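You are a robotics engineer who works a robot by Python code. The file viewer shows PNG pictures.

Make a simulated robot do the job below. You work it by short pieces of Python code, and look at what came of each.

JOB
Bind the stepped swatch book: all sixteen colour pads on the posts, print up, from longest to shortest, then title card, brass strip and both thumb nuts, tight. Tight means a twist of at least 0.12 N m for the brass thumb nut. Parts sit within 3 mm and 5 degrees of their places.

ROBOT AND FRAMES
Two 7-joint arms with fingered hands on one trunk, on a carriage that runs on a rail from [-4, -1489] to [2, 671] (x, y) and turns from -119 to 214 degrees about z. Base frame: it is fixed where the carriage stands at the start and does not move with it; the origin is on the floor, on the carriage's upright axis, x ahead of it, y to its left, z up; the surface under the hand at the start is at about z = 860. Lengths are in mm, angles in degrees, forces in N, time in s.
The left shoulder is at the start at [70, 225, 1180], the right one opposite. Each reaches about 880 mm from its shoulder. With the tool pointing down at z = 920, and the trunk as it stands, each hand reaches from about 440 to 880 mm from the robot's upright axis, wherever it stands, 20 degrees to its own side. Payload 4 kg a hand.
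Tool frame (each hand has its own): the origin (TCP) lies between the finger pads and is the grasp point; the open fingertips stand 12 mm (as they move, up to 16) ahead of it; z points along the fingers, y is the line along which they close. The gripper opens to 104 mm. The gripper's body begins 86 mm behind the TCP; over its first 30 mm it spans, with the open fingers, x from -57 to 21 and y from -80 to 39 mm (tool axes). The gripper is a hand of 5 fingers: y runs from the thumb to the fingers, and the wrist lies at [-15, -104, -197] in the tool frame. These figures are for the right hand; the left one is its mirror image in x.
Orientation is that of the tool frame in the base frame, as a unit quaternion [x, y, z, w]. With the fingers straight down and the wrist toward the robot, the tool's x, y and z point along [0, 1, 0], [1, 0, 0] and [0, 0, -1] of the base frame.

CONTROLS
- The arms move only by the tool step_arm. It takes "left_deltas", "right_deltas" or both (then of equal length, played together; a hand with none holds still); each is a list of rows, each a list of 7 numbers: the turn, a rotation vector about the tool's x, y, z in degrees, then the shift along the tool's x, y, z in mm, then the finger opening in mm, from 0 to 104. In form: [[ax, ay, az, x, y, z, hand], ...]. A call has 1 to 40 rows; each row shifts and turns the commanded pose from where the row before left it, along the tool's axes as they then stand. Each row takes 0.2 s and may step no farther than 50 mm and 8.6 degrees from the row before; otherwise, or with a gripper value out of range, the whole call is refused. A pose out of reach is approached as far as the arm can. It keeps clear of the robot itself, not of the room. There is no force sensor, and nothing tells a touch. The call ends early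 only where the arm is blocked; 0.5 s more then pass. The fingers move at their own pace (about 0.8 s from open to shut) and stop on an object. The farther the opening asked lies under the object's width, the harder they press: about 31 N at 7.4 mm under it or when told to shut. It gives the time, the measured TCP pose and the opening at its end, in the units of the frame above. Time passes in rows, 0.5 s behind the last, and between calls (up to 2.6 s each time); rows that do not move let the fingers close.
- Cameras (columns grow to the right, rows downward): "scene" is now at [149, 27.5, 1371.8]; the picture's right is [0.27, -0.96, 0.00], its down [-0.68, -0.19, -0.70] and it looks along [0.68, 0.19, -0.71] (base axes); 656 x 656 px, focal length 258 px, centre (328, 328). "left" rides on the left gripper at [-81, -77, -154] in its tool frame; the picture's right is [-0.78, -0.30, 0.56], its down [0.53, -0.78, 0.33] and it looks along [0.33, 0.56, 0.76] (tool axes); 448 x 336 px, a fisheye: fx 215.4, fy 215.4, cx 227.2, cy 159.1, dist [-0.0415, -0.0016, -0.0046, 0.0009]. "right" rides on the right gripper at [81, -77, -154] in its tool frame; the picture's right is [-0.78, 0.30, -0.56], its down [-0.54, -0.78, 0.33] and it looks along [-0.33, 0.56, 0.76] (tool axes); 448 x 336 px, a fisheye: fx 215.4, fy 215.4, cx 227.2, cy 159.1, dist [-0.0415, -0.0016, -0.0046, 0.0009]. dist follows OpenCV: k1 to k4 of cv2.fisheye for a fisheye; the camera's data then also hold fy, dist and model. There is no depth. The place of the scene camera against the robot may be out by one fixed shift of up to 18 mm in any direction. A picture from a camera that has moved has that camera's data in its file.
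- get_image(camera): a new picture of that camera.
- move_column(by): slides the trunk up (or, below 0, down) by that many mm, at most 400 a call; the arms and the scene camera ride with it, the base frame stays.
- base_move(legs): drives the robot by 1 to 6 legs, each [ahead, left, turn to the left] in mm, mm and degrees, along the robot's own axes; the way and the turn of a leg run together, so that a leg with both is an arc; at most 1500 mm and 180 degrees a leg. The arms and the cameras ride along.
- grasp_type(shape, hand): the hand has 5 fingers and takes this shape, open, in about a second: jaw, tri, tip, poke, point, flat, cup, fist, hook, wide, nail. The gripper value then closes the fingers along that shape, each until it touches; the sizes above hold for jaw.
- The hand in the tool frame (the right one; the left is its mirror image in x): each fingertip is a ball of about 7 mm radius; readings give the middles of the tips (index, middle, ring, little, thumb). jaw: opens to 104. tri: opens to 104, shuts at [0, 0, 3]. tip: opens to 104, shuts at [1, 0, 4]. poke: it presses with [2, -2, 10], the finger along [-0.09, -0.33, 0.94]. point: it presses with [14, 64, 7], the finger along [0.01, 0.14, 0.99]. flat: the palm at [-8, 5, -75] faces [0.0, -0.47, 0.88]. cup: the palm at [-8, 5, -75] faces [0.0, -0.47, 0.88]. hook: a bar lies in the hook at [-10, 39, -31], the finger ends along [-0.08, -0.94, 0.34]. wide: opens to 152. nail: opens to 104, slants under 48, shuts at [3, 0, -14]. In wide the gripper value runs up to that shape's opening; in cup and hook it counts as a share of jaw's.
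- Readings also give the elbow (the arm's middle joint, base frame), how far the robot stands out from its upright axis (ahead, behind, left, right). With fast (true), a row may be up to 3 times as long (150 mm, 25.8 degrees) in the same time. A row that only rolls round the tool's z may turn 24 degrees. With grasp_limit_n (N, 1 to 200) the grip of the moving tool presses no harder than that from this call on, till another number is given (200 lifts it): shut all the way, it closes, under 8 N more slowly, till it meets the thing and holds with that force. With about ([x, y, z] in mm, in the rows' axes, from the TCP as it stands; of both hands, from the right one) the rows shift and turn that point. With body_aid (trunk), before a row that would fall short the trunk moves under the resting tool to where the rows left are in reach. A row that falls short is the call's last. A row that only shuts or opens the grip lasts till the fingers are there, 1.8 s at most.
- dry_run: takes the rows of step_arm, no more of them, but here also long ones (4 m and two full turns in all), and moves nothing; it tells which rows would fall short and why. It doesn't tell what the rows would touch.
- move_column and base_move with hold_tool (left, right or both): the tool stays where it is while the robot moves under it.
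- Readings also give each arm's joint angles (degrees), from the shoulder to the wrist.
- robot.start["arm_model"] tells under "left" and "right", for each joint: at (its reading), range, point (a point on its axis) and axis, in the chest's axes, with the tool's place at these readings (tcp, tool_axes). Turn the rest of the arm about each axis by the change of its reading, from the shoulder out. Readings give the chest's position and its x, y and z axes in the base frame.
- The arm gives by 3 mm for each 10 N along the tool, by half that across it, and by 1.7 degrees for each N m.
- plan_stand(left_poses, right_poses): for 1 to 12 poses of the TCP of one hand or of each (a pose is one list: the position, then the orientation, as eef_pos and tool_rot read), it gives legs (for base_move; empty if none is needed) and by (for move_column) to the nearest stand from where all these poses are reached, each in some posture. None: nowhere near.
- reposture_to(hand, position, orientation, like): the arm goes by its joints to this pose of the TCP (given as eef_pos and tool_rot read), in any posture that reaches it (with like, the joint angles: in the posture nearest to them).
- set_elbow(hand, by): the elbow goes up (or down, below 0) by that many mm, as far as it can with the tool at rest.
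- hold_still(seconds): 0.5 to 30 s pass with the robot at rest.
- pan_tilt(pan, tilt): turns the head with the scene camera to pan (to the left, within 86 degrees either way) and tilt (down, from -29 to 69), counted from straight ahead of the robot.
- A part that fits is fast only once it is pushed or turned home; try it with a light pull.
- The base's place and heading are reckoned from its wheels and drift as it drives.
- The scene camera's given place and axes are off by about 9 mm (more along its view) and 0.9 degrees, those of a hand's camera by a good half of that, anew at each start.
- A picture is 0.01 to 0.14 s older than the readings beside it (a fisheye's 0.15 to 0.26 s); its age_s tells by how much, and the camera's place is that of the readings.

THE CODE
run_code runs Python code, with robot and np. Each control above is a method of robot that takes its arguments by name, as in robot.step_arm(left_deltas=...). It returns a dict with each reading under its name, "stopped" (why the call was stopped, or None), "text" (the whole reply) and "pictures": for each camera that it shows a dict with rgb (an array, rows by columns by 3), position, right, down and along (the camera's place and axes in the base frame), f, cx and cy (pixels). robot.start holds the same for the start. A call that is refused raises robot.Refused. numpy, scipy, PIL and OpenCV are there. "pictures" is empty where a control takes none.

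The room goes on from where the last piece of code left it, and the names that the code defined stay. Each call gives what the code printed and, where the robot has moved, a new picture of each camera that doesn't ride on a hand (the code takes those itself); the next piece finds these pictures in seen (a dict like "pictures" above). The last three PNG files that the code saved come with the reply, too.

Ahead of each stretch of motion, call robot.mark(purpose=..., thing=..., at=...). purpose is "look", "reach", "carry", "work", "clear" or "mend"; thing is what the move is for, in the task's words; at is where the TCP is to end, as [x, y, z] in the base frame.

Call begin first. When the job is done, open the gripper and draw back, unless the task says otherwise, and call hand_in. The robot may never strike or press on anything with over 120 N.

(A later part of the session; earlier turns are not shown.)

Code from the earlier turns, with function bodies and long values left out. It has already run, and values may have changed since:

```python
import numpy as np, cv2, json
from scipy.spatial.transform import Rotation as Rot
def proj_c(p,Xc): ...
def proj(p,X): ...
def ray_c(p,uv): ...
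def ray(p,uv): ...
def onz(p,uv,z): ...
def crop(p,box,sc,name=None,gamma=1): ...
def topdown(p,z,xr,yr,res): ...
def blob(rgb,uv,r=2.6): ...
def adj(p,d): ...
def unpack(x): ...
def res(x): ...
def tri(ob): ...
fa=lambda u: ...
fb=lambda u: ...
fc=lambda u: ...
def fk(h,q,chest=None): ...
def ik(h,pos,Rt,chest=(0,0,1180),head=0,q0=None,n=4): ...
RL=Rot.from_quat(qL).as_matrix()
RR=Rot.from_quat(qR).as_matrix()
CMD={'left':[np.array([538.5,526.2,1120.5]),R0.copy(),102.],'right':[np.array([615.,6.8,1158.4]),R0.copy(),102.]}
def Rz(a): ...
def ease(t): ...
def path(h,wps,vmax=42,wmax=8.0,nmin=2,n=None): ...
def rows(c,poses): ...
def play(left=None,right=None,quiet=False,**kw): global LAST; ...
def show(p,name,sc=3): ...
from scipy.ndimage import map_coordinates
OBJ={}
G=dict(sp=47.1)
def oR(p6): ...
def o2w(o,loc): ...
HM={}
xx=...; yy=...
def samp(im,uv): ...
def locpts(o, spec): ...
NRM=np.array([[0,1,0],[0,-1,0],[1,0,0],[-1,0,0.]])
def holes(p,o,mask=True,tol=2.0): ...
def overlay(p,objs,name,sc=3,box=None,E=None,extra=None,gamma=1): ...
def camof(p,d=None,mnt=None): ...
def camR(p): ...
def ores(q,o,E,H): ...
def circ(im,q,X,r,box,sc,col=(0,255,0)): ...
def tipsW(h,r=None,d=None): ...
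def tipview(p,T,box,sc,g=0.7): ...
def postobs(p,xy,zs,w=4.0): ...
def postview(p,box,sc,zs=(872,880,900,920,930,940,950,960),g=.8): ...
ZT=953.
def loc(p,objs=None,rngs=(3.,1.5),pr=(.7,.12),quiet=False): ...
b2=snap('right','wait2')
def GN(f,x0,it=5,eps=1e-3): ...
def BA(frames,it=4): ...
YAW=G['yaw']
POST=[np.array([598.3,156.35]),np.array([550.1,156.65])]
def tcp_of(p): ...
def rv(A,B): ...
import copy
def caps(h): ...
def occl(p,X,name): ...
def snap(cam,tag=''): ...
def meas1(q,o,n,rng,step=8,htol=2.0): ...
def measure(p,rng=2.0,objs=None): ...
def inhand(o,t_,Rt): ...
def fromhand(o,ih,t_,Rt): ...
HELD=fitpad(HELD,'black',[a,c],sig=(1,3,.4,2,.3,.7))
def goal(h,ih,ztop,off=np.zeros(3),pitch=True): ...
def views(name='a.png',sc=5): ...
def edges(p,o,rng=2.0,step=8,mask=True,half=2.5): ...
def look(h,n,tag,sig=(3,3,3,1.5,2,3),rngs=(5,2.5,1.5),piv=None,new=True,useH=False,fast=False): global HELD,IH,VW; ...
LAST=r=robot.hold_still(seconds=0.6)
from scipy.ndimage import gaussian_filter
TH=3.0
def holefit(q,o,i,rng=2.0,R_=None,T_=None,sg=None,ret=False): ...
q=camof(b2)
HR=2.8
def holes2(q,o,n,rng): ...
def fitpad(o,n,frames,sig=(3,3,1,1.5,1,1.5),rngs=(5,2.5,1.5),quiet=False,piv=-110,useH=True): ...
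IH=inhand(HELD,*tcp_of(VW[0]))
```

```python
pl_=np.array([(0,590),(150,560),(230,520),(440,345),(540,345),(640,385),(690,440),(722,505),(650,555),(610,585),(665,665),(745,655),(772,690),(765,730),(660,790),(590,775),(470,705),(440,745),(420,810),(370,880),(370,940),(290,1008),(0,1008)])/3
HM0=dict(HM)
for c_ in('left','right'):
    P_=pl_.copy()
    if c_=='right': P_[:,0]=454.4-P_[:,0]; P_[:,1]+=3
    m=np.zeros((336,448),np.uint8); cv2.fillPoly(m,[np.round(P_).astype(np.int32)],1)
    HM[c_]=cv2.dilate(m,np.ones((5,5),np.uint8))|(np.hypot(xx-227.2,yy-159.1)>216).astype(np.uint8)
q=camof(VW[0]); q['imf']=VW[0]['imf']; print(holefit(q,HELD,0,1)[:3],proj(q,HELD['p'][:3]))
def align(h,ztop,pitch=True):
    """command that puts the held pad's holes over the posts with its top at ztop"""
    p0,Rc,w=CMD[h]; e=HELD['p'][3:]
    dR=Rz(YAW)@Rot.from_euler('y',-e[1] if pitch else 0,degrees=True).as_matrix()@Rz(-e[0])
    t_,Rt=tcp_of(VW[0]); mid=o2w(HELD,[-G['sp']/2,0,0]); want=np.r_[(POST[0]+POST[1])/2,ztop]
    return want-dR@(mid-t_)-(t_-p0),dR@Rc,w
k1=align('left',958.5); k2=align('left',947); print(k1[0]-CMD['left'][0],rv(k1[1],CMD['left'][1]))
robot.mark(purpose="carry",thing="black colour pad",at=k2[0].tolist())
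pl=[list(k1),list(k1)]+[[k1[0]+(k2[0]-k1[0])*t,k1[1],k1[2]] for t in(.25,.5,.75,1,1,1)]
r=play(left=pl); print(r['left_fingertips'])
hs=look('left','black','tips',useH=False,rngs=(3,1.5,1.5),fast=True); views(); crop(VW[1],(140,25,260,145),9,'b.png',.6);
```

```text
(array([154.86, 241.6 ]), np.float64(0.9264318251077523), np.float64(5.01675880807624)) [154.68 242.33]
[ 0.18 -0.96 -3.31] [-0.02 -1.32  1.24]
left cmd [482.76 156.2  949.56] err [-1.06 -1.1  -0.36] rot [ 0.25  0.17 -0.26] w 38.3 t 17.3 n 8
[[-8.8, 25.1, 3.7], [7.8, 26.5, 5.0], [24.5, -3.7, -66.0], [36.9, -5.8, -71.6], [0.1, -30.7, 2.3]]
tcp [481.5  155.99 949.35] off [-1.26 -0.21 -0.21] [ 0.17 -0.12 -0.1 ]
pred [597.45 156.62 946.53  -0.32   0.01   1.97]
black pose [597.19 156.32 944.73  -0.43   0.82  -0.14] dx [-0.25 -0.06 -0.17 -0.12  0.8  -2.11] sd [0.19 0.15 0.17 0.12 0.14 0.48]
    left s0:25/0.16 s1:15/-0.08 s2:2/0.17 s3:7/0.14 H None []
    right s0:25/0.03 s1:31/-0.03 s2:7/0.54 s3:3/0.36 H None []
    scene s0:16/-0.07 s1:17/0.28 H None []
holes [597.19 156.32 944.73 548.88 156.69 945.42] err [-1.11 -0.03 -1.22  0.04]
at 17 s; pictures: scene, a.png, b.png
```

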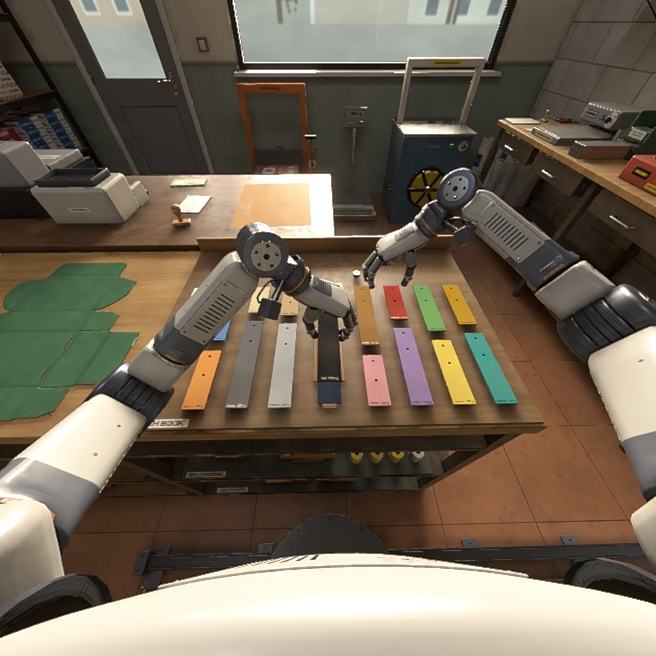

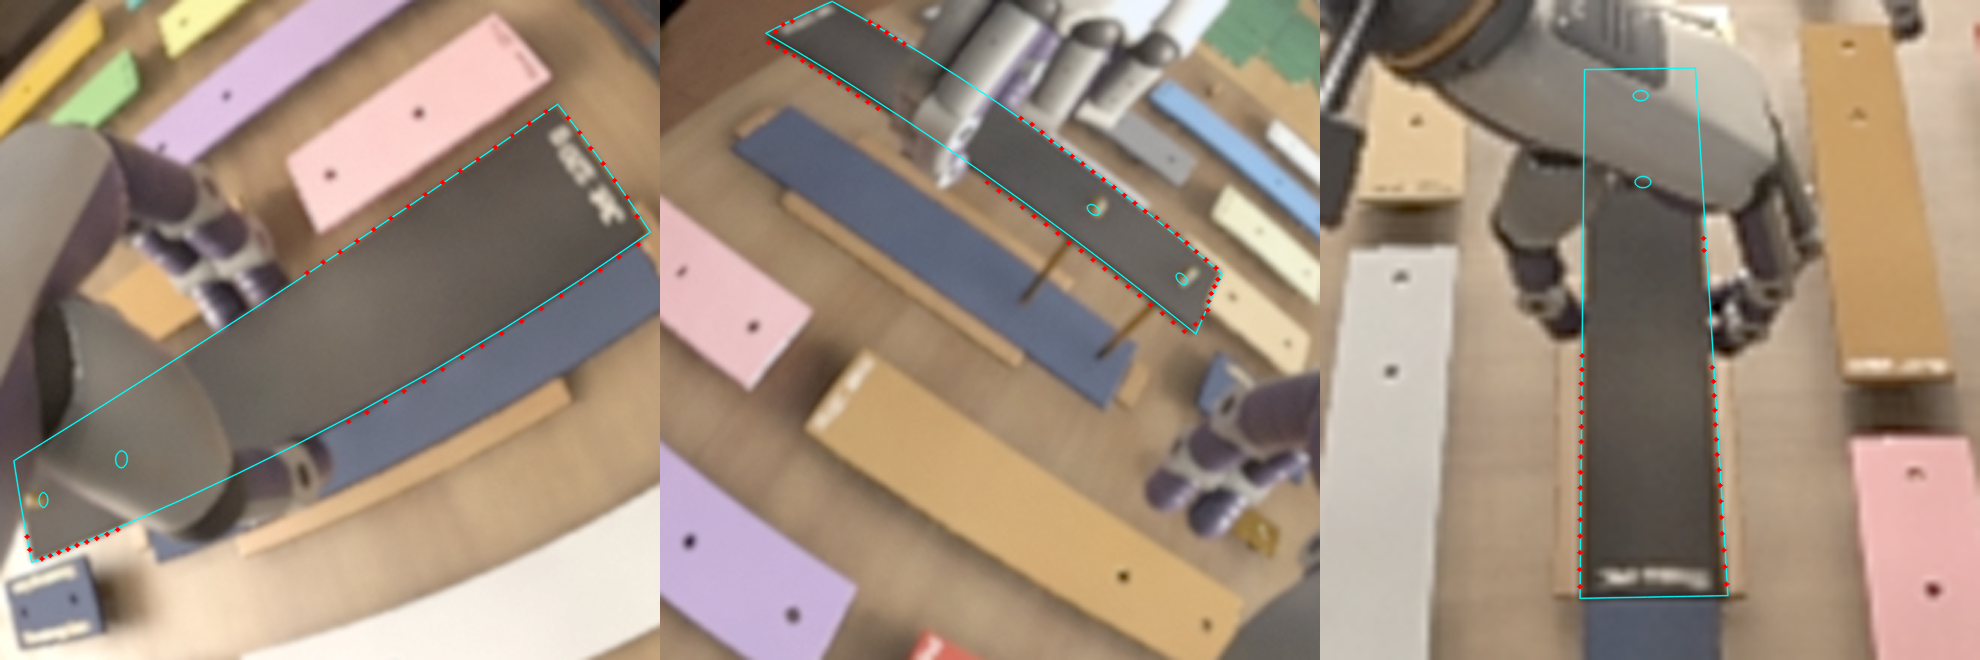

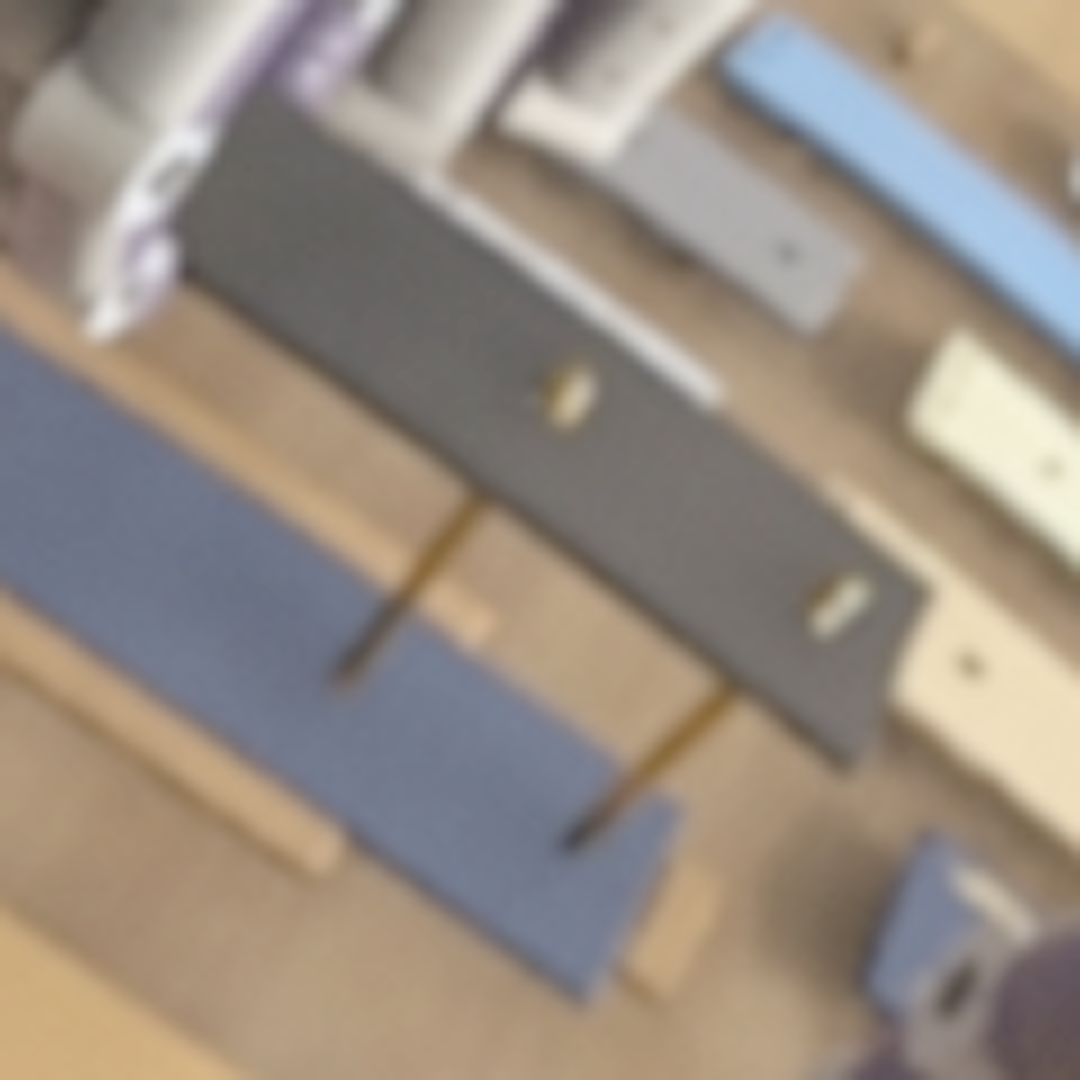

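```python
p0,Rc,w=CMD['left']; tg=p0+[0.9,0,886-p0[2]]
robot.mark(purpose="carry",thing="black colour pad",at=tg.tolist())
pl=path('left',[(p0+[.9,0,-5],Rc,w),(tg,Rc,w)],vmax=10)
r=play(left=pl+[pl[-1]]); print(r['left_fingertips'])
hs=look('left','black','down',useH=False,rngs=(3,1.5,1.5),fast=True); views(); crop(VW[1],(70,15,260,155),7,'b.png',.6);
```

```text
left cmd [483.66 156.2  886.  ] err [-0.96 -0.4  -1.5 ] rot [ 0.25  0.17 -0.26] w 38.6 t 19.5 n 9
[[-8.8, 25.1, 3.7], [8.7, 26.5, 4.7], [24.5, -3.7, -66.0], [36.9, -5.8, -71.6], [-1.2, -29.7, 3.3]]
tcp [482.65 155.81 885.39] off [-1.01 -0.39 -0.61] [ 0.2  -0.09 -0.15]
pred [598.33 156.05 880.7   -0.48   0.85  -0.12]
black pose [597.25 156.61 882.41   0.24  -0.01   3.54] dx [-1.1  -0.9  -0.04  0.72 -0.86  3.65] sd [0.32 0.21 0.25 0.14 0.17 0.73]
    left s0:21/0.03 s1:12/0.02 s2:2/0.14 s3:1/0.08 H None []
    right s0:21/-0.01 s1:1/0.14 s2:7/-0.00 s3:2/-0.01 H None []
    scene s0:5/-1.82 s1:13/-0.44 H None []
holes [597.25 156.61 882.41 548.93 156.41 882.39] err [-1.05  0.26 -1.17 -0.24]
at 20 s; pictures: scene, a.png, b.png
```

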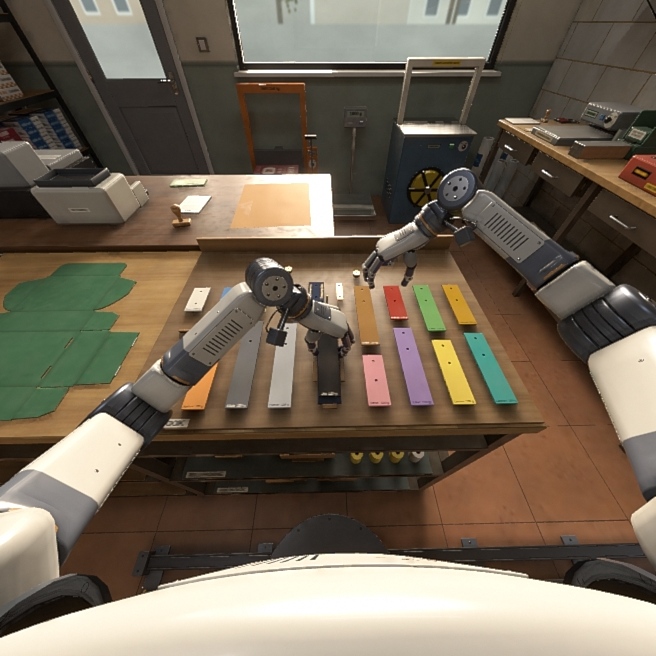

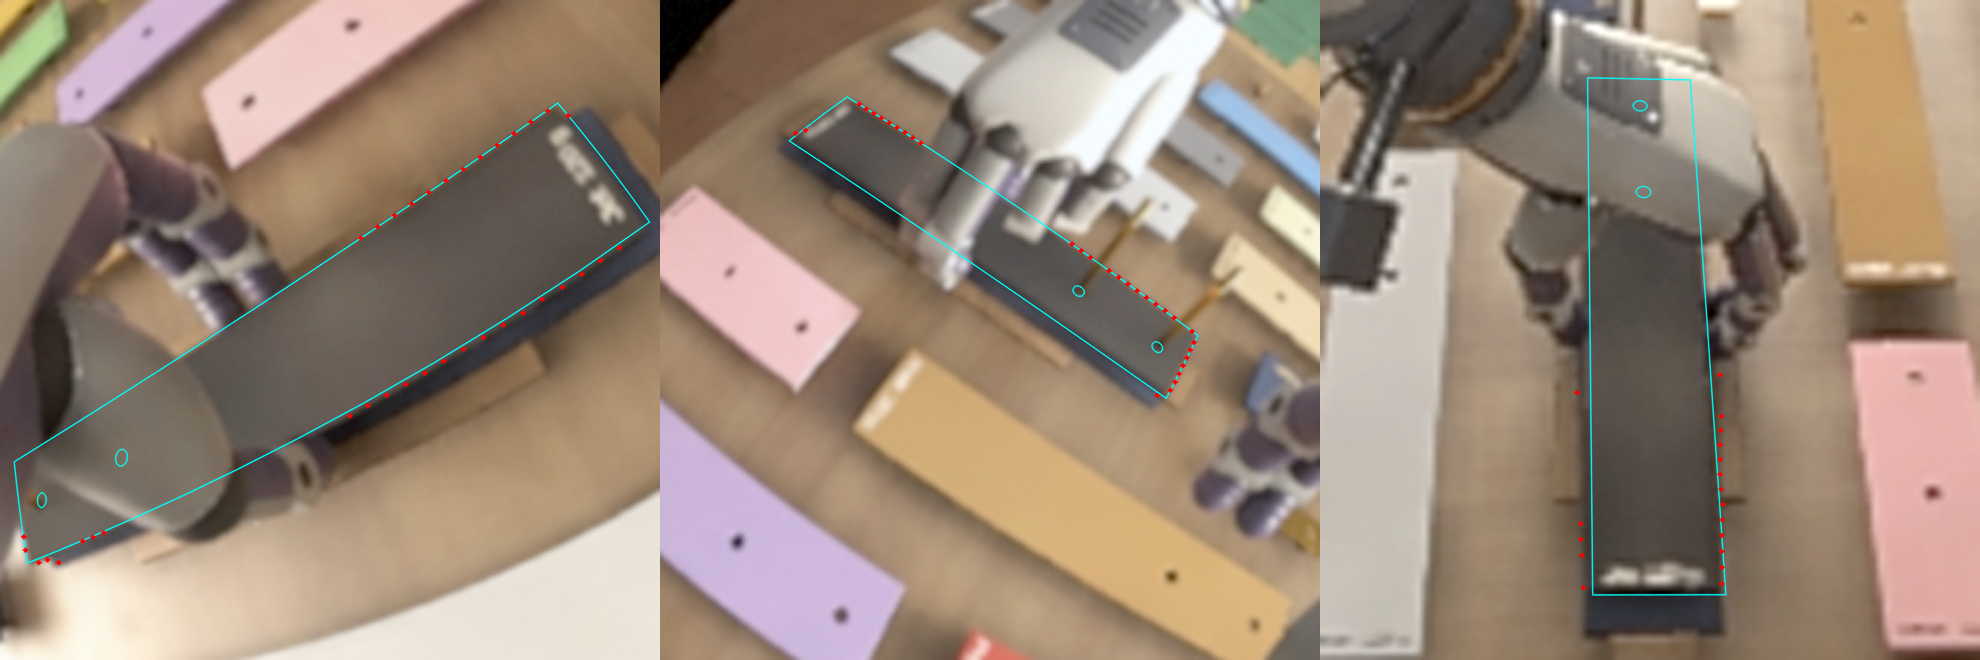

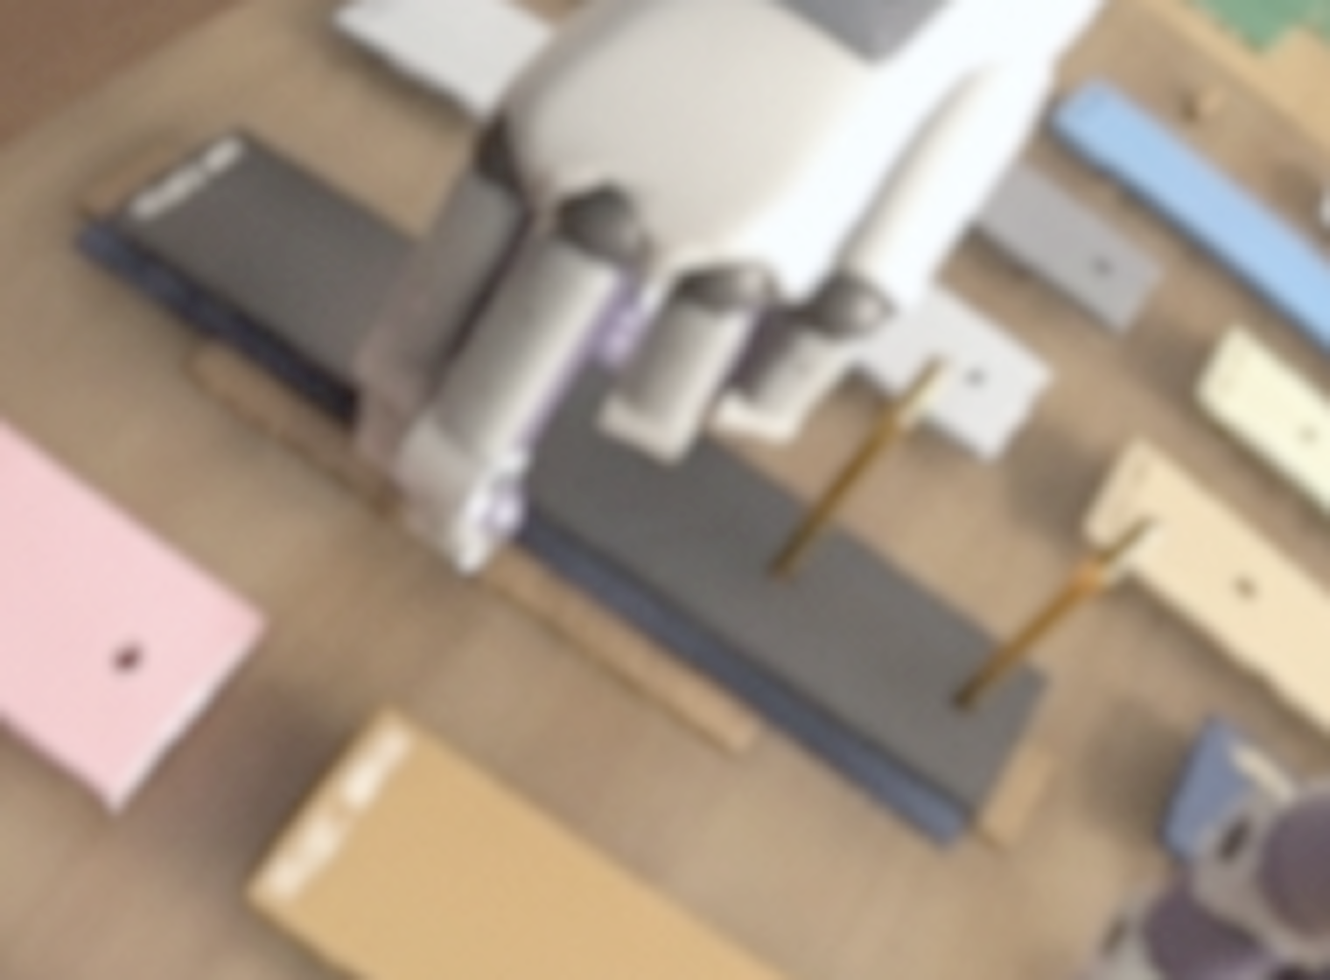

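```python
POST=[np.array([597.8,156.4]),np.array([549.55,156.65])]
OFF={'left':np.array([0.3,-0.8,-0.5]),'right':np.array([-0.8,0,0.])}
RH={'left':Rz(YAW)@RL,'right':Rz(YAW)@RR}; SG={'left':1,'right':-1}
def grasp_pose(h,n,gx,z=882.):
    g=o2w(OBJ[n],[-gx,-1.5*SG[h],0]); g[2]=z; return g-OFF[h]
def release(h,n,w=62):
    p0,Rc,_=CMD[h]; robot.mark(purpose="clear",thing=n,at=p0.tolist())
    return play(**{h:[[p0,Rc,w]]})
def pick_path(h,n,gx,w=62,zc=None,z=882.,up=True):
    p0,Rc,_=CMD[h]; g=grasp_pose(h,n,gx,z); d=g-p0; d[2]=0; L=np.linalg.norm(d); e=d/L
    zc=zc or max(p0[2],g[2])+36
    wps=[]
    if up: wps+=[(np.r_[p0[:2]+e[:2]*2,p0[2]+(zc-p0[2])*.55],Rc,w),(np.r_[p0[:2]+e[:2]*min(35,L*.3),zc],RH[h],w)]
    wps+=[(np.r_[g[:2]-e[:2]*min(30,L*.3),g[2]+36],RH[h],w),(np.r_[g[:2]-e[:2]*1.5,g[2]+17],RH[h],w),(g,RH[h],w)]
    return path(h,wps,vmax=30),g
def grip(h,n,wc=30.,lim=10):
    global HELD,IH
    p0,Rc,_=CMD[h]; r=play(**{h:[[p0,Rc,wc]]},grasp_limit_n=lim); print(r[h+'_fingertips'])
    HELD=OBJ.pop(n); a=snap(h,'grip '+n); a['block']={n:HELD}; loc(a,pr=(1.,.2)); t_,Rt=tcp_of(a); print('off',t_-p0,rv(Rt,Rc))
    HELD=fitpad(HELD,n,[a],sig=(1,3,.4,2,.3,.7),rngs=(4,2,1.5),piv=((t_-HELD['p'][:3])@oR(HELD['p']))[0]); IH=inhand(HELD,t_,Rt)
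    print('in hand',IH[0]); return a
STACK=['black']; BL=copy.deepcopy(HELD)
release('left','black colour pad')
pl,g=pick_path('left','grey',114); print(np.array([k[0] for k in pl]))
robot.mark(purpose="reach",thing="grey colour pad",at=g.tolist())
play(left=pl+[pl[-1]])
b=snap('right','after black'); loc(b); crop(b,(70,15,260,155),7,'b.png',.7)
a=snap('left','at grey'); q=loc(a); t_,Rt=tcp_of(a); print(t_-g); overlay(q,OBJ.values(),'a.png');
```

```text
left cmd [483.66 156.2  886.  ] err [-0.96 -0.3  -1.2 ] rot [ 0.25  0.17 -0.26] w 62.4 t 21.0 n 1
[[483.48 157.39 901.91]
 [481.92 167.75 915.13]
 [478.04 193.51 922.  ]
 [474.02 220.13 921.84]
 [469.6  249.46 921.32]
 [465.2  278.64 920.38]
 [461.25 304.85 919.01]
 [457.66 328.64 912.43]
 [455.83 340.77 897.7 ]
 [455.65 341.93 882.5 ]]
left cmd [455.65 341.93 882.5 ] err [-0.15  0.17  0.5 ] rot [0.   0.11 0.12] w 62.4 t 23.5 n 11
right after black d [-0.89  0.36 -1.53 -0.12 -0.15 -0.09] sd [0.13 0.09 0.17 0.03 0.05 0.02] n 539 rms 0.46
left at grey d [-0.5   1.13  3.78  0.09  0.02  0.02] sd [0.1  0.06 0.14 0.05 0.08 0.03] n 258 rms 0.67
[-1.18  1.43  2.44]
at 24 s; pictures: scene, b.png, a.png
```

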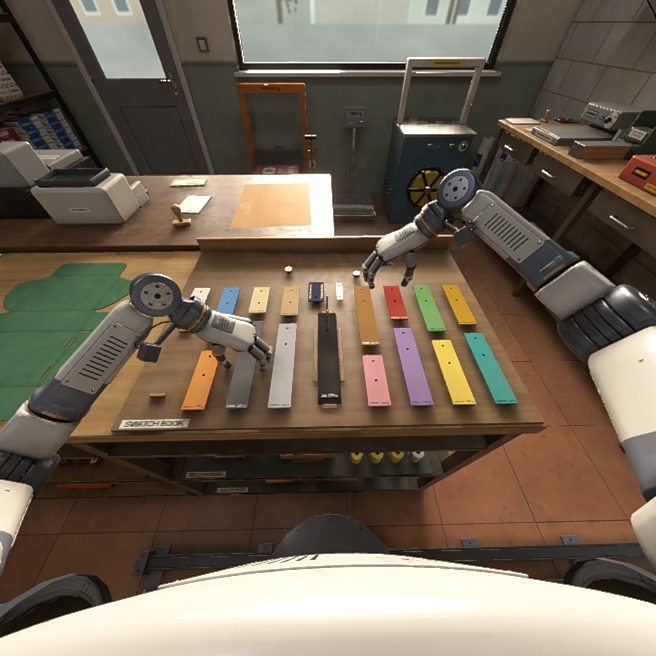

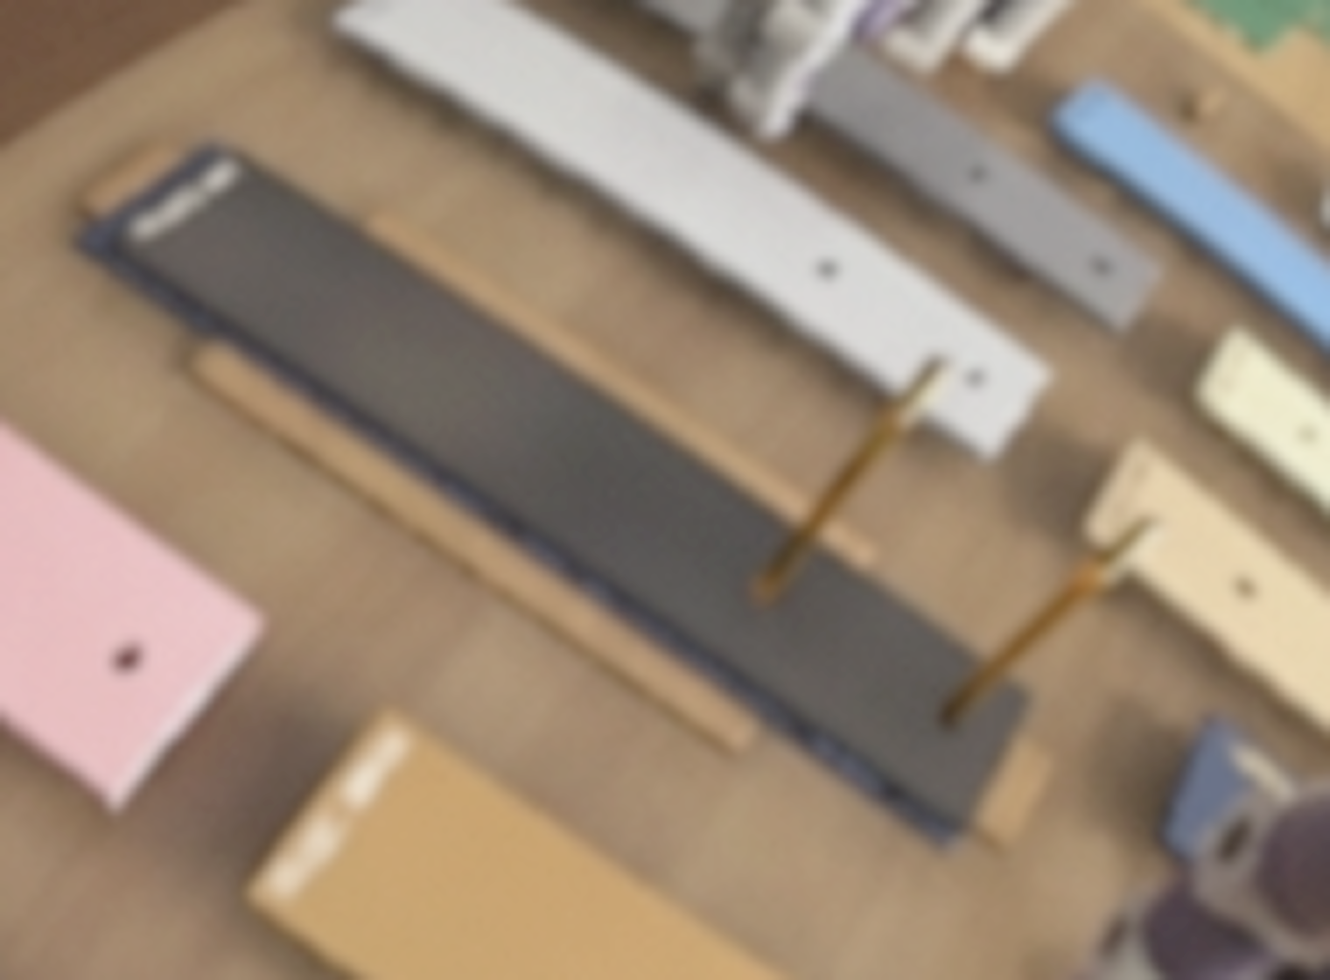

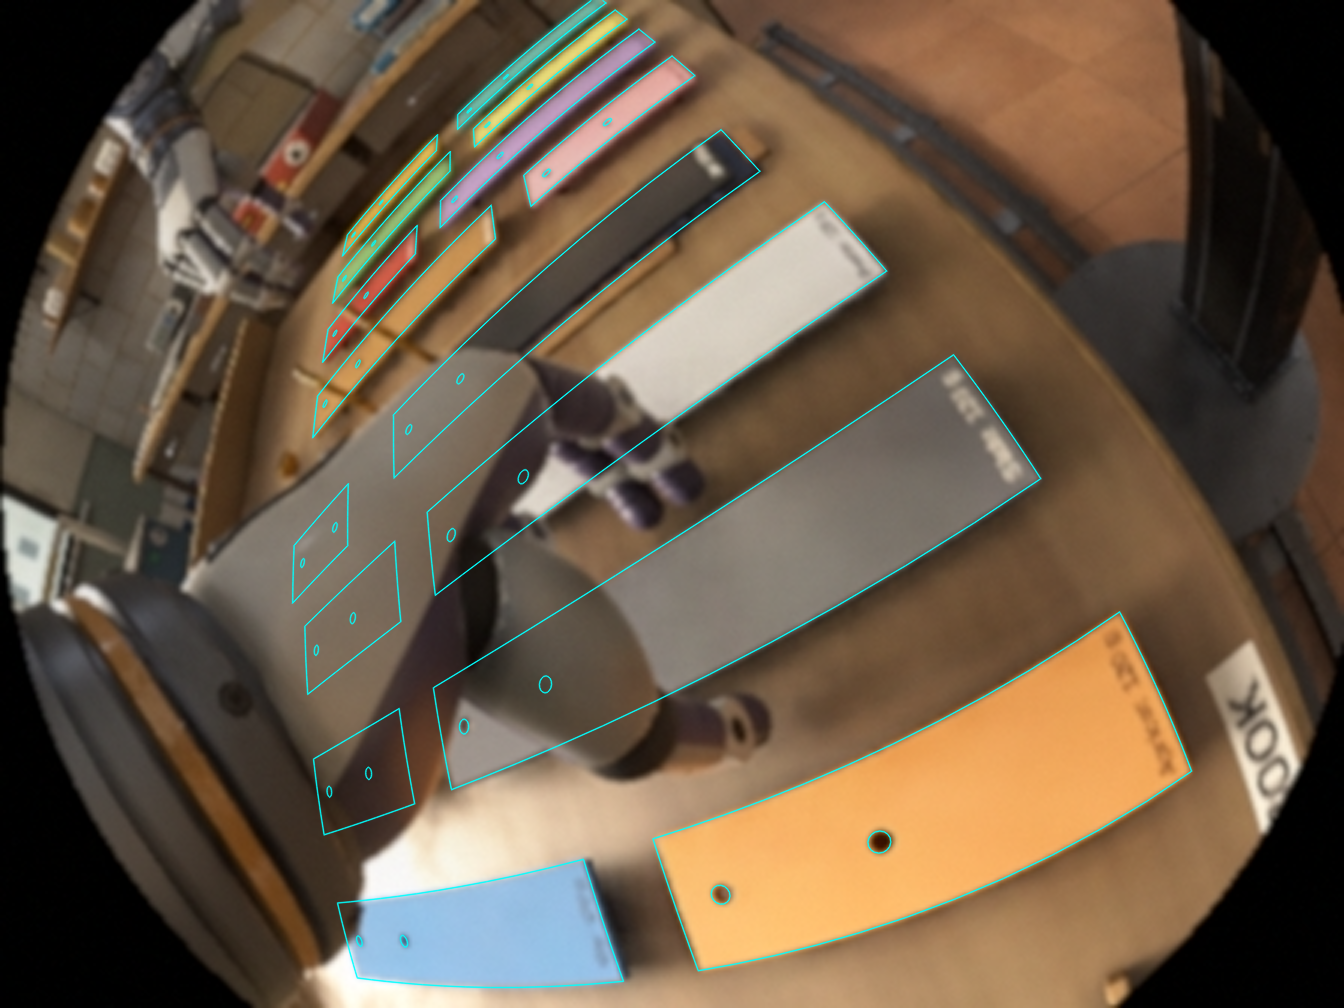

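```python
COVER=OBJ.pop('cover')
def path(h,wps,vmax=42,wmax=8.0,nmin=2,n=None,soft=0.85):
    from scipy.interpolate import PchipInterpolator
    K=[CMD[h]]+[[np.array(p,float),Rm,w] for p,Rm,w in wps]
    d=[max(np.linalg.norm(b[0]-a[0])/vmax,np.degrees(Rot.from_matrix(a[1].T@b[1]).magnitude())/wmax,1e-3) for a,b in zip(K,K[1:])]
    u=np.r_[0,np.cumsum(d)]; rv_=[np.zeros(3)]
    for a,b in zip(K,K[1:]): rv_.append(rv_[-1]+Rot.from_matrix(b[1]@a[1].T).as_rotvec())
    f=PchipInterpolator(u,np.array([np.r_[k[0],v,k[2]] for k,v in zip(K,rv_)]))
    N=n or max(nmin,int(np.ceil(u[-1]*1.35+1)))
    while True:
        t=np.arange(1,N+1)/N; t=(1-soft)*t+soft*ease(t); o=f(t*u[-1])
        out=[[a[:3],Rot.from_rotvec(a[3:6]).as_matrix()@K[0][1],a[6]] for a in o]; out[-1]=K[-1]
        rw=np.array(rows(K[0],out))
        if np.linalg.norm(rw[:,:3],axis=1).max()<8.5 and np.linalg.norm(rw[:,3:6],axis=1).max()<49: return out
        N+=1
OFFB={'left':np.array([-0.7,-0.4,0.]),'right':np.array([0,0,0.])}
def carry_path(h,zt=ZT+3+6):
    tg,Rg=goal(h,IH,zt,OFFB[h],pitch=False); p0,Rc,w=CMD[h]
    d=tg-p0; d[2]=0; L=np.linalg.norm(d); e=d/L
    wps=[(p0+[0,0,13],Rc,w)]
    if L>150: wps+=[(p0+e*35+[0,0,52],Rc,w),(tg-e*min(85,L*.45)+[0,0,7],Rg,w)]
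    else: wps+=[(p0+e*8+[0,0,55],Rc,w),(tg-e*L*.62+[0,0,4],Rg,w)]
    return path(h,wps+[(tg,Rg,w)],vmax=38),tg
def carry(h,n,nm,other=None):
    pl,tg=carry_path(h); robot.mark(purpose="carry",thing=nm,at=tg.tolist())
    kw={h:pl+[pl[-1]]*2}
    if other is not None: kw['right' if h=='left' else 'left']=other
    r=play(**kw); print(r[h+'_fingertips'])
    hs=look(h,n,'hover',useH=True,rngs=(5,2.5,1.5),fast=True); views(); return hs
robot.mark(purpose="reach",thing="grey colour pad",at=CMD['left'][0].tolist())
grip('left','grey')
assert 33<LAST['left_width']<46
hs=carry('left','grey','grey colour pad')
```

```text
left cmd [455.65 341.93 882.5 ] err [-0.35  0.07  0.7 ] rot [0.   0.11 0.12] w 39.2 t 24.8 n 1
[[-8.6, 25.8, 3.8], [9.1, 25.7, 3.5], [24.6, -7.0, -60.5], [34.8, -7.6, -65.6], [0.1, -28.8, 3.1]]
left grip grey d [-0.34  0.92  1.59  0.11 -0.08  0.01] sd [0.11 0.06 0.17 0.06 0.11 0.03] n 184 rms 0.47
off [-1.21  1.2   0.41] [ 0.14 -0.05  0.04]
grey pose [570.32 344.14 879.89   0.46  -0.02   0.18] dx [ 0.36  0.57 -0.15  0.81 -0.02  0.18] sd [0.22 0.28 0.36 0.22 0.26 0.56]
    left s0:24/0.10 s1:13/0.05 s2:1/0.30 s3:7/-0.03 H None []
in hand [115.86  -1.62   3.13]
left cmd [482.66 157.42 965.11] err [-1.26 -1.42  1.19] rot [0.12 0.11 0.2 ] w 39.0 t 27.4 n 12
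[[-8.6, 25.8, 3.8], [9.1, 25.7, 3.5], [24.6, -5.1, -65.1], [36.9, -5.1, -70.0], [0.1, -28.8, 3.1]]
tcp [481.3  156.85 966.34] off [-1.36 -0.57  1.22] [0.23 0.07 0.19]
pred [597.16 156.61 963.06  -0.16   0.11   0.27]
grey pose [596.58 156.01 962.37  -0.9    1.19  -1.3 ] dx [-0.54  0.9   1.5  -0.74  1.08 -1.57] sd [0.17 0.16 0.28 0.14 0.2  0.54]
    left s0:24/0.17 s1:6/-1.00 s2:1/0.31 s3:5/0.26 H None []
    right s0:16/-0.12 s1:22/0.23 s2:6/0.38 H [0. 1.] [-0.13  0.06  0.31 -0.1 ]
    scene s0:15/0.01 s1:15/0.29 H None []
holes [596.58 156.01 962.37 548.29 156.77 963.38] err [-1.22 -0.39 -1.26  0.12]
at 27 s; pictures: scene, a.png
```

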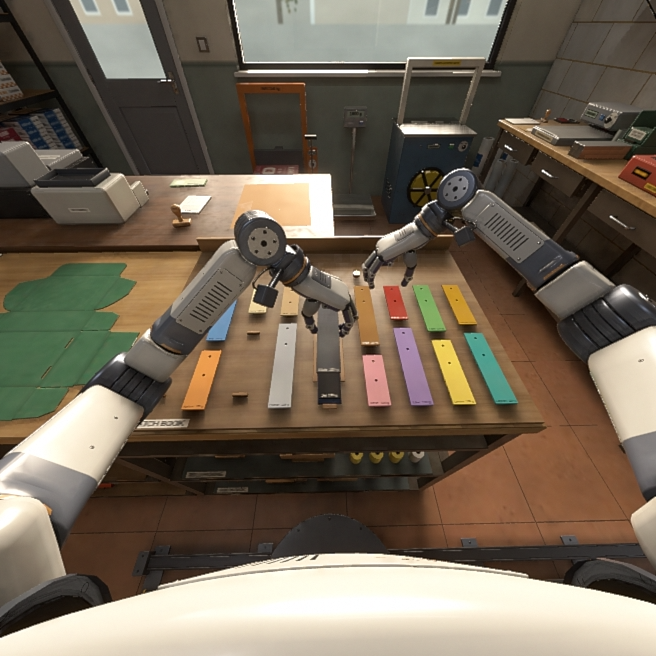

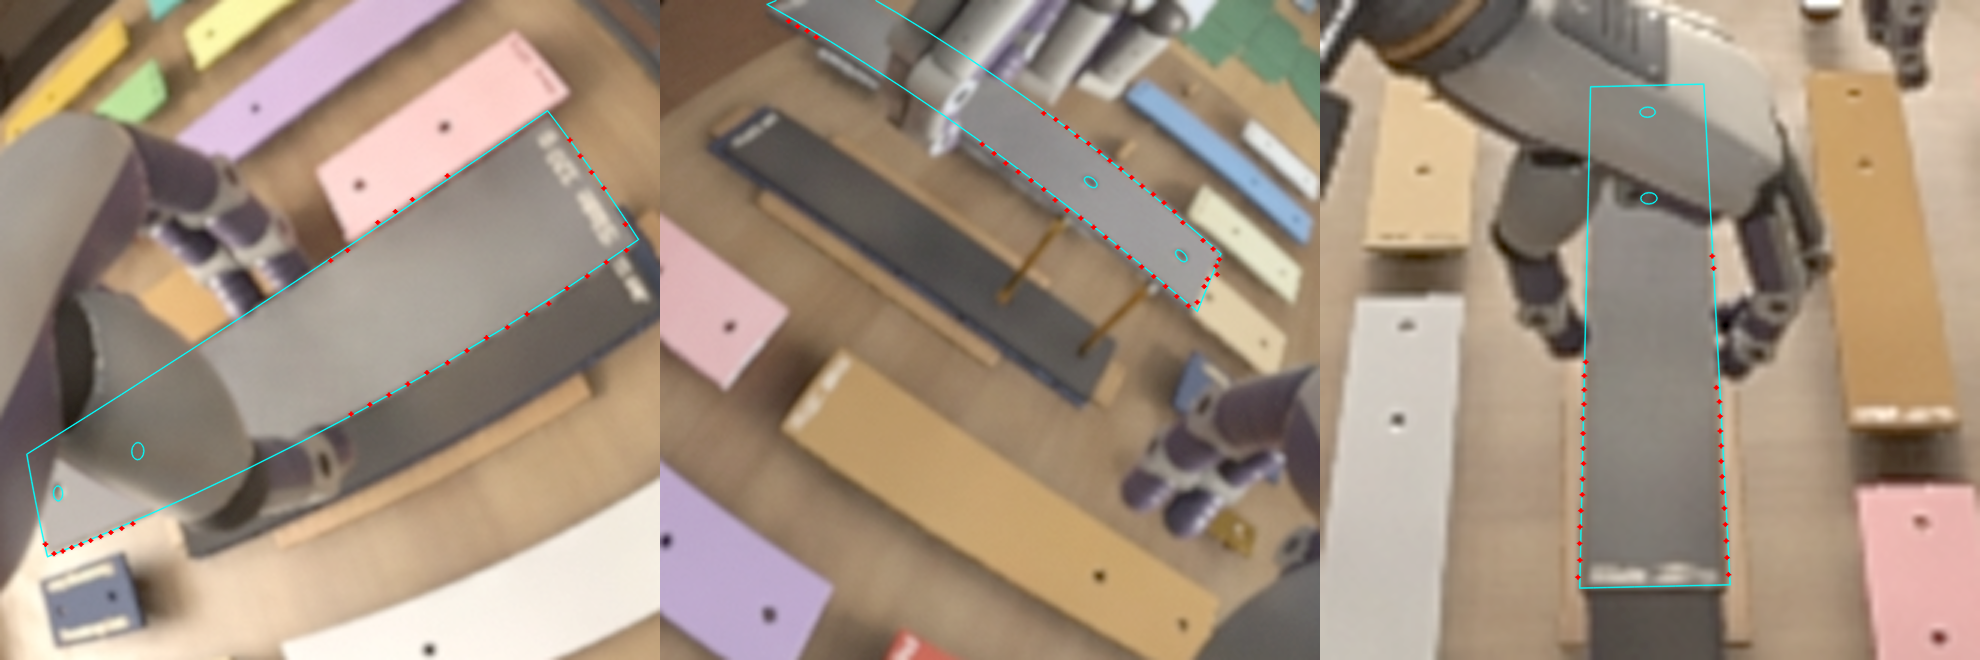

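```python
HME={c_:cv2.erode(HM[c_],np.ones((3,3),np.uint8)) for c_ in HM}
def holes2(q,o,n,rng):
    out=[]; H,Wd=q['rgb'].shape[:2]
    if q['cam']=='scene': return None
    for i in(0,1):
        X=o2w(o,[-i*G['sp'],0,0]); u=proj(q,X)
        if not(14<u[0]<Wd-15 and 14<u[1]<H-15): continue
        edge=HM[q['cam']][int(u[1]),int(u[0])]
        if HME[q['cam']][int(u[1]),int(u[0])] or occl(q,X[None],n)[0]: continue
        u1,sc,rms,x=holefit(q,o,i,rng if q['cam']!=G.get('own') else min(rng,2))
        if sc>0.72 and rms<9 and np.linalg.norm(u1-u)<rng+1: out.append(np.r_[i,u1])
    return np.array(out) if out else None
def thread(h,n,nm,zt=946.):
    global HELD
    zh=o2w(HELD,[-24,0,0])[2]
    k1=align(h,max(min(zh,959.),958.)); k2=align(h,zt); print('corr',k1[0]-CMD[h][0],rv(k1[1],CMD[h][1]))
    robot.mark(purpose="carry",thing=nm,at=k2[0].tolist())
    pl=[list(k1)]+[[k1[0]+(k2[0]-k1[0])*t,k1[1],k1[2]] for t in(.12,.4,.72,1,1)]
    r=play(**{h:pl})
    hs=look(h,n,'tips',useH=False,rngs=(3,1.5,1.5),fast=True); views()
    ob=VW[1]; q=camof(ob); u=proj(q,[574,156,945]).astype(int); crop(ob,(u[0]-45,max(u[1]-40,0),u[0]+45,u[1]+40),7,'b.png',.7)
    return hs
G['own']='left'
hs=look('left','grey','hover',new=False,useH=True,rngs=(2,1.5,1.5),fast=True)
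hs=thread('left','grey','grey colour pad')
```

```text
tcp [481.29 156.85 966.34] off [-1.37 -0.56  1.22] [0.23 0.07 0.19]
pred [596.58 156.02 962.38  -0.9    1.19  -1.3 ]
grey pose [596.63 155.96 962.45  -0.92   1.3   -1.66] dx [ 0.06 -0.02  0.3  -0.02  0.11 -0.36] sd [0.17 0.17 0.28 0.14 0.21 0.54]
    left s0:23/0.10 s1:7/-0.69 s2:1/0.28 s3:5/0.23 H None []
    right s0:16/-0.11 s1:21/0.11 s2:5/0.90 H [0. 1.] [-0.19  0.12  0.32 -0.14]
    scene s0:15/0.00 s1:14/0.29 H None []
holes [596.63 155.96 962.45 548.33 156.73 963.54] err [-1.17 -0.44 -1.22  0.08]
corr [ 1.14 -0.72 -6.07] [-0.01 -1.3   0.57]
left cmd [483.8  156.69 946.04] err [-1.9  -0.69 -0.14] rot [ 0.   -0.07 -0.25] w 39.8 t 28.9 n 6
tcp [482.58 156.43 946.19] off [-1.23 -0.27  0.15] [ 0.17 -0.25 -0.32]
pred [597.98 155.63 945.58  -0.87  -0.32  -1.71]
grey pose [598.31 156.29 943.76  -0.61  -0.09  -1.59] dx [ 0.32  0.14 -1.34  0.26  0.23  0.11] sd [0.21 0.16 0.18 0.13 0.14 0.5 ]
    left s0:24/0.87 s1:13/0.10 s2:2/-0.49 s3:6/0.21 H None []
    right s0:26/0.15 s1:20/0.50 s2:7/1.02 s3:7/-0.01 H None []
    scene s0:14/-0.29 s1:14/-0.22 H None []
holes [598.31 156.29 943.76 550.   156.81 943.69] err [ 0.51 -0.11  0.45  0.16]
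at 29 s; pictures: scene, a.png, b.png
```

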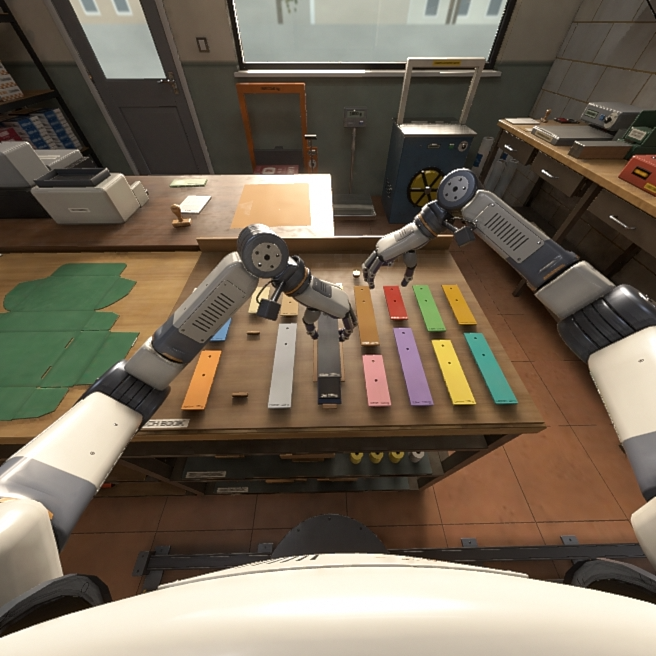

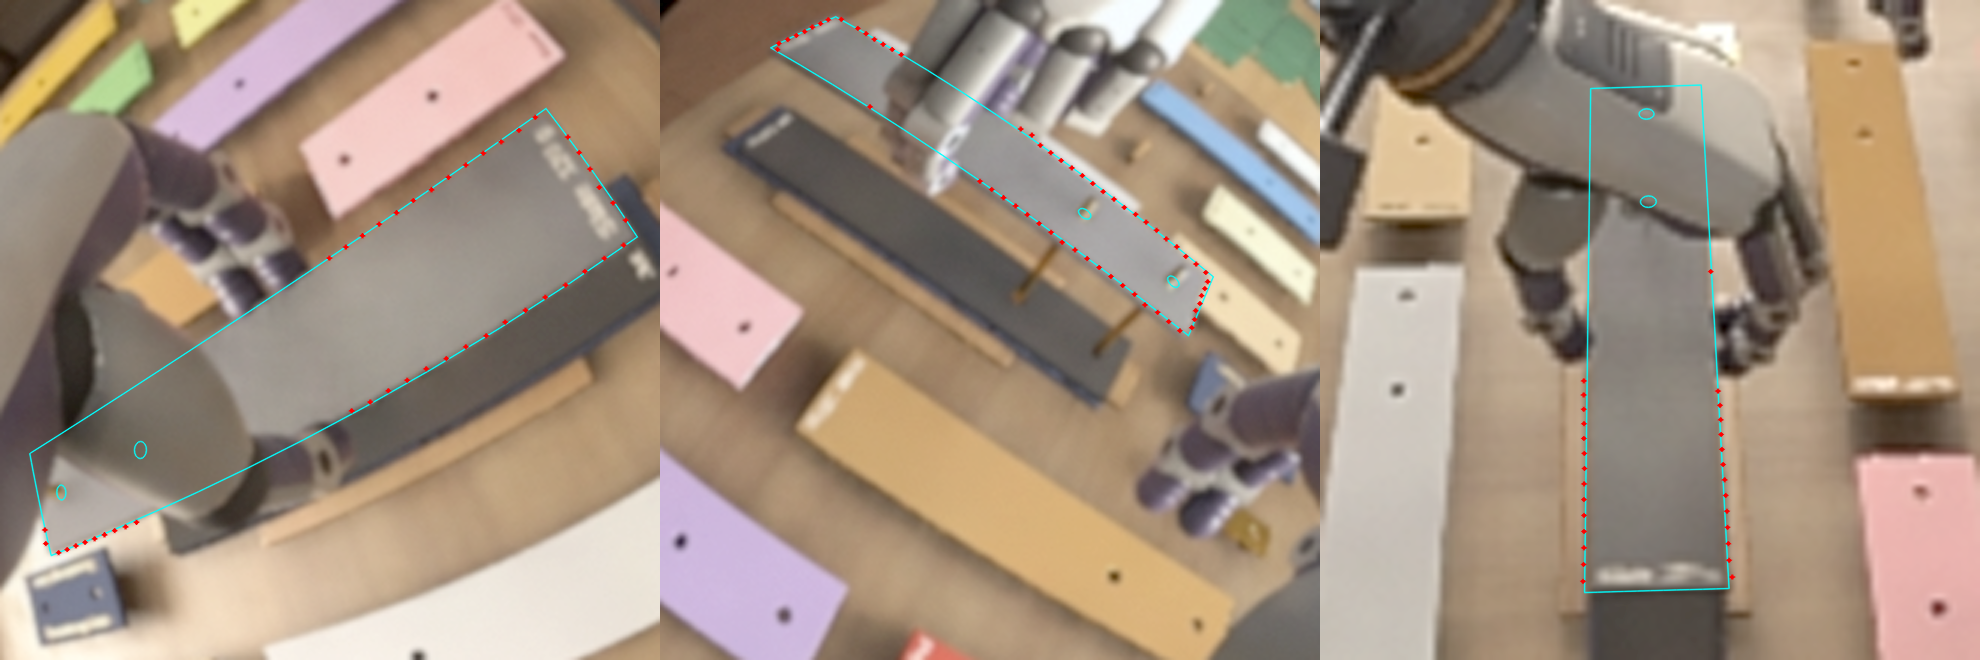

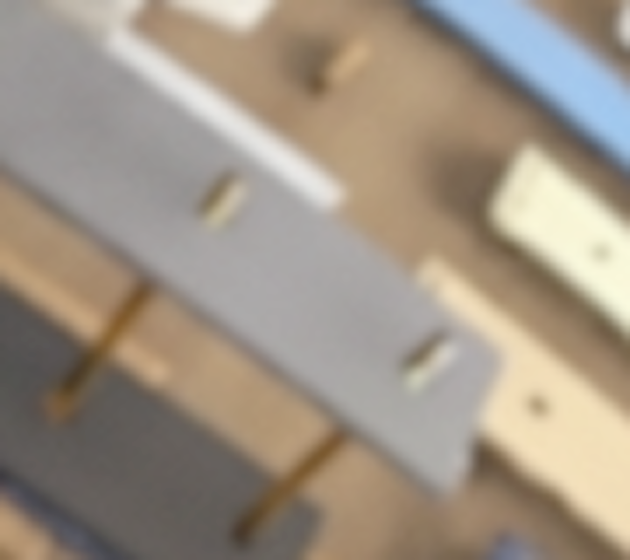

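```python
ZC=871.5; TP=3.0
def lower(h,n,nm,gap=1.5,w=62):
    p0,Rc,wc=CMD[h]; zpad=o2w(HELD,[-60,0,0])[2]; zt=ZC+TP*(len(STACK)+1)+gap
    tg=p0+[0,0,zt-zpad]; tg[2]=max(tg[2],885.5)
    robot.mark(purpose="carry",thing=nm,at=tg.tolist())
    pl=path(h,[(tg,Rc,wc)],vmax=14)
    play(**{h:pl+[[tg,Rc,w]]}); STACK.append(n)
def reach(h,n,nm,gx,z=882.,**kw):
    pl,g=pick_path(h,n,gx,z=z,**kw); robot.mark(purpose="reach",thing=nm,at=g.tolist())
    play(**{h:pl}); G['own']=h
lower('left','grey','grey colour pad')
reach('left','lgrey','light grey colour pad',114)
b=snap('right','after grey'); crop(b,(70,15,260,155),7,'b.png',.7)
grip('left','lgrey')
assert 33<LAST['left_width']<46
hs=carry('left','lgrey','light grey colour pad')
```

```text
left cmd [483.8  156.69 885.5 ] err [-1.1   0.01  0.3 ] rot [ 0.11 -0.07  0.21] w 61.9 t 31.8 n 8
left cmd [444.95 256.88 882.5 ] err [0.55 0.62 1.1 ] rot [ 0.11  0.11 -0.11] w 61.9 t 33.8 n 8
left cmd [444.95 256.88 882.5 ] err [0.75 0.42 1.3 ] rot [ 0.23  0.11 -0.11] w 39.4 t 35.1 n 1
[[-7.8, 25.5, 3.7], [8.1, 26.1, 4.3], [23.6, -6.7, -61.1], [36.0, -8.0, -65.8], [0.0, -29.4, 2.4]]
left grip lgrey d [ 0.4   1.11  1.31 -0.08  0.04 -0.21] sd [0.39 0.34 0.36 0.09 0.11 0.08] n 140 rms 0.47
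off [-0.31  1.13  0.31] [ 0.07  0.11 -0.15]
lgrey pose [559.02 257.03 879.97  -0.55   0.02  -0.05] dx [-0.24  0.55  0.01 -0.2   0.02 -0.05] sd [0.2  0.38 0.39 0.34 0.29 0.58]
    left s0:14/-0.01 s1:11/-0.03 s3:7/-0.03 H None []
in hand [114.39  -0.02   2.62]
left cmd [484.15 157.35 964.66] err [ 0.05 -1.65 -1.06] rot [ 0.23  0.11 -0.16] w 37.8 t 37.4 n 9
[[-7.8, 25.5, 3.7], [9.1, 25.9, 4.4], [24.2, -4.1, -66.7], [36.8, -6.4, -71.0], [0.0, -29.4, 2.4]]
tcp [483.45 157.27 965.5 ] off [-0.7  -0.08  0.84] [ 0.15  0.09 -0.18]
pred [597.83 156.35 962.69  -0.53   0.01   0.03]
lgrey pose [598.37 156.94 957.01  -0.42   2.65   0.19] dx [ 0.66  0.37 -0.4   0.11  2.64  0.16] sd [0.17 0.25 0.31 0.25 0.25 0.52]
    left s0:13/-0.14 s1:2/0.29 s3:6/0.46 H None []
    right s0:19/-0.10 s1:22/0.29 s2:7/0.09 H [0. 1.] [ 0.18 -0.02  0.21 -0.02]
    scene s0:13/0.24 s1:10/0.09 s3:5/0.42 H None []
holes [598.37 156.94 957.01 550.11 157.29 959.25] err [0.57 0.54 0.56 0.64]
at 37 s; pictures: scene, b.png, a.png
```

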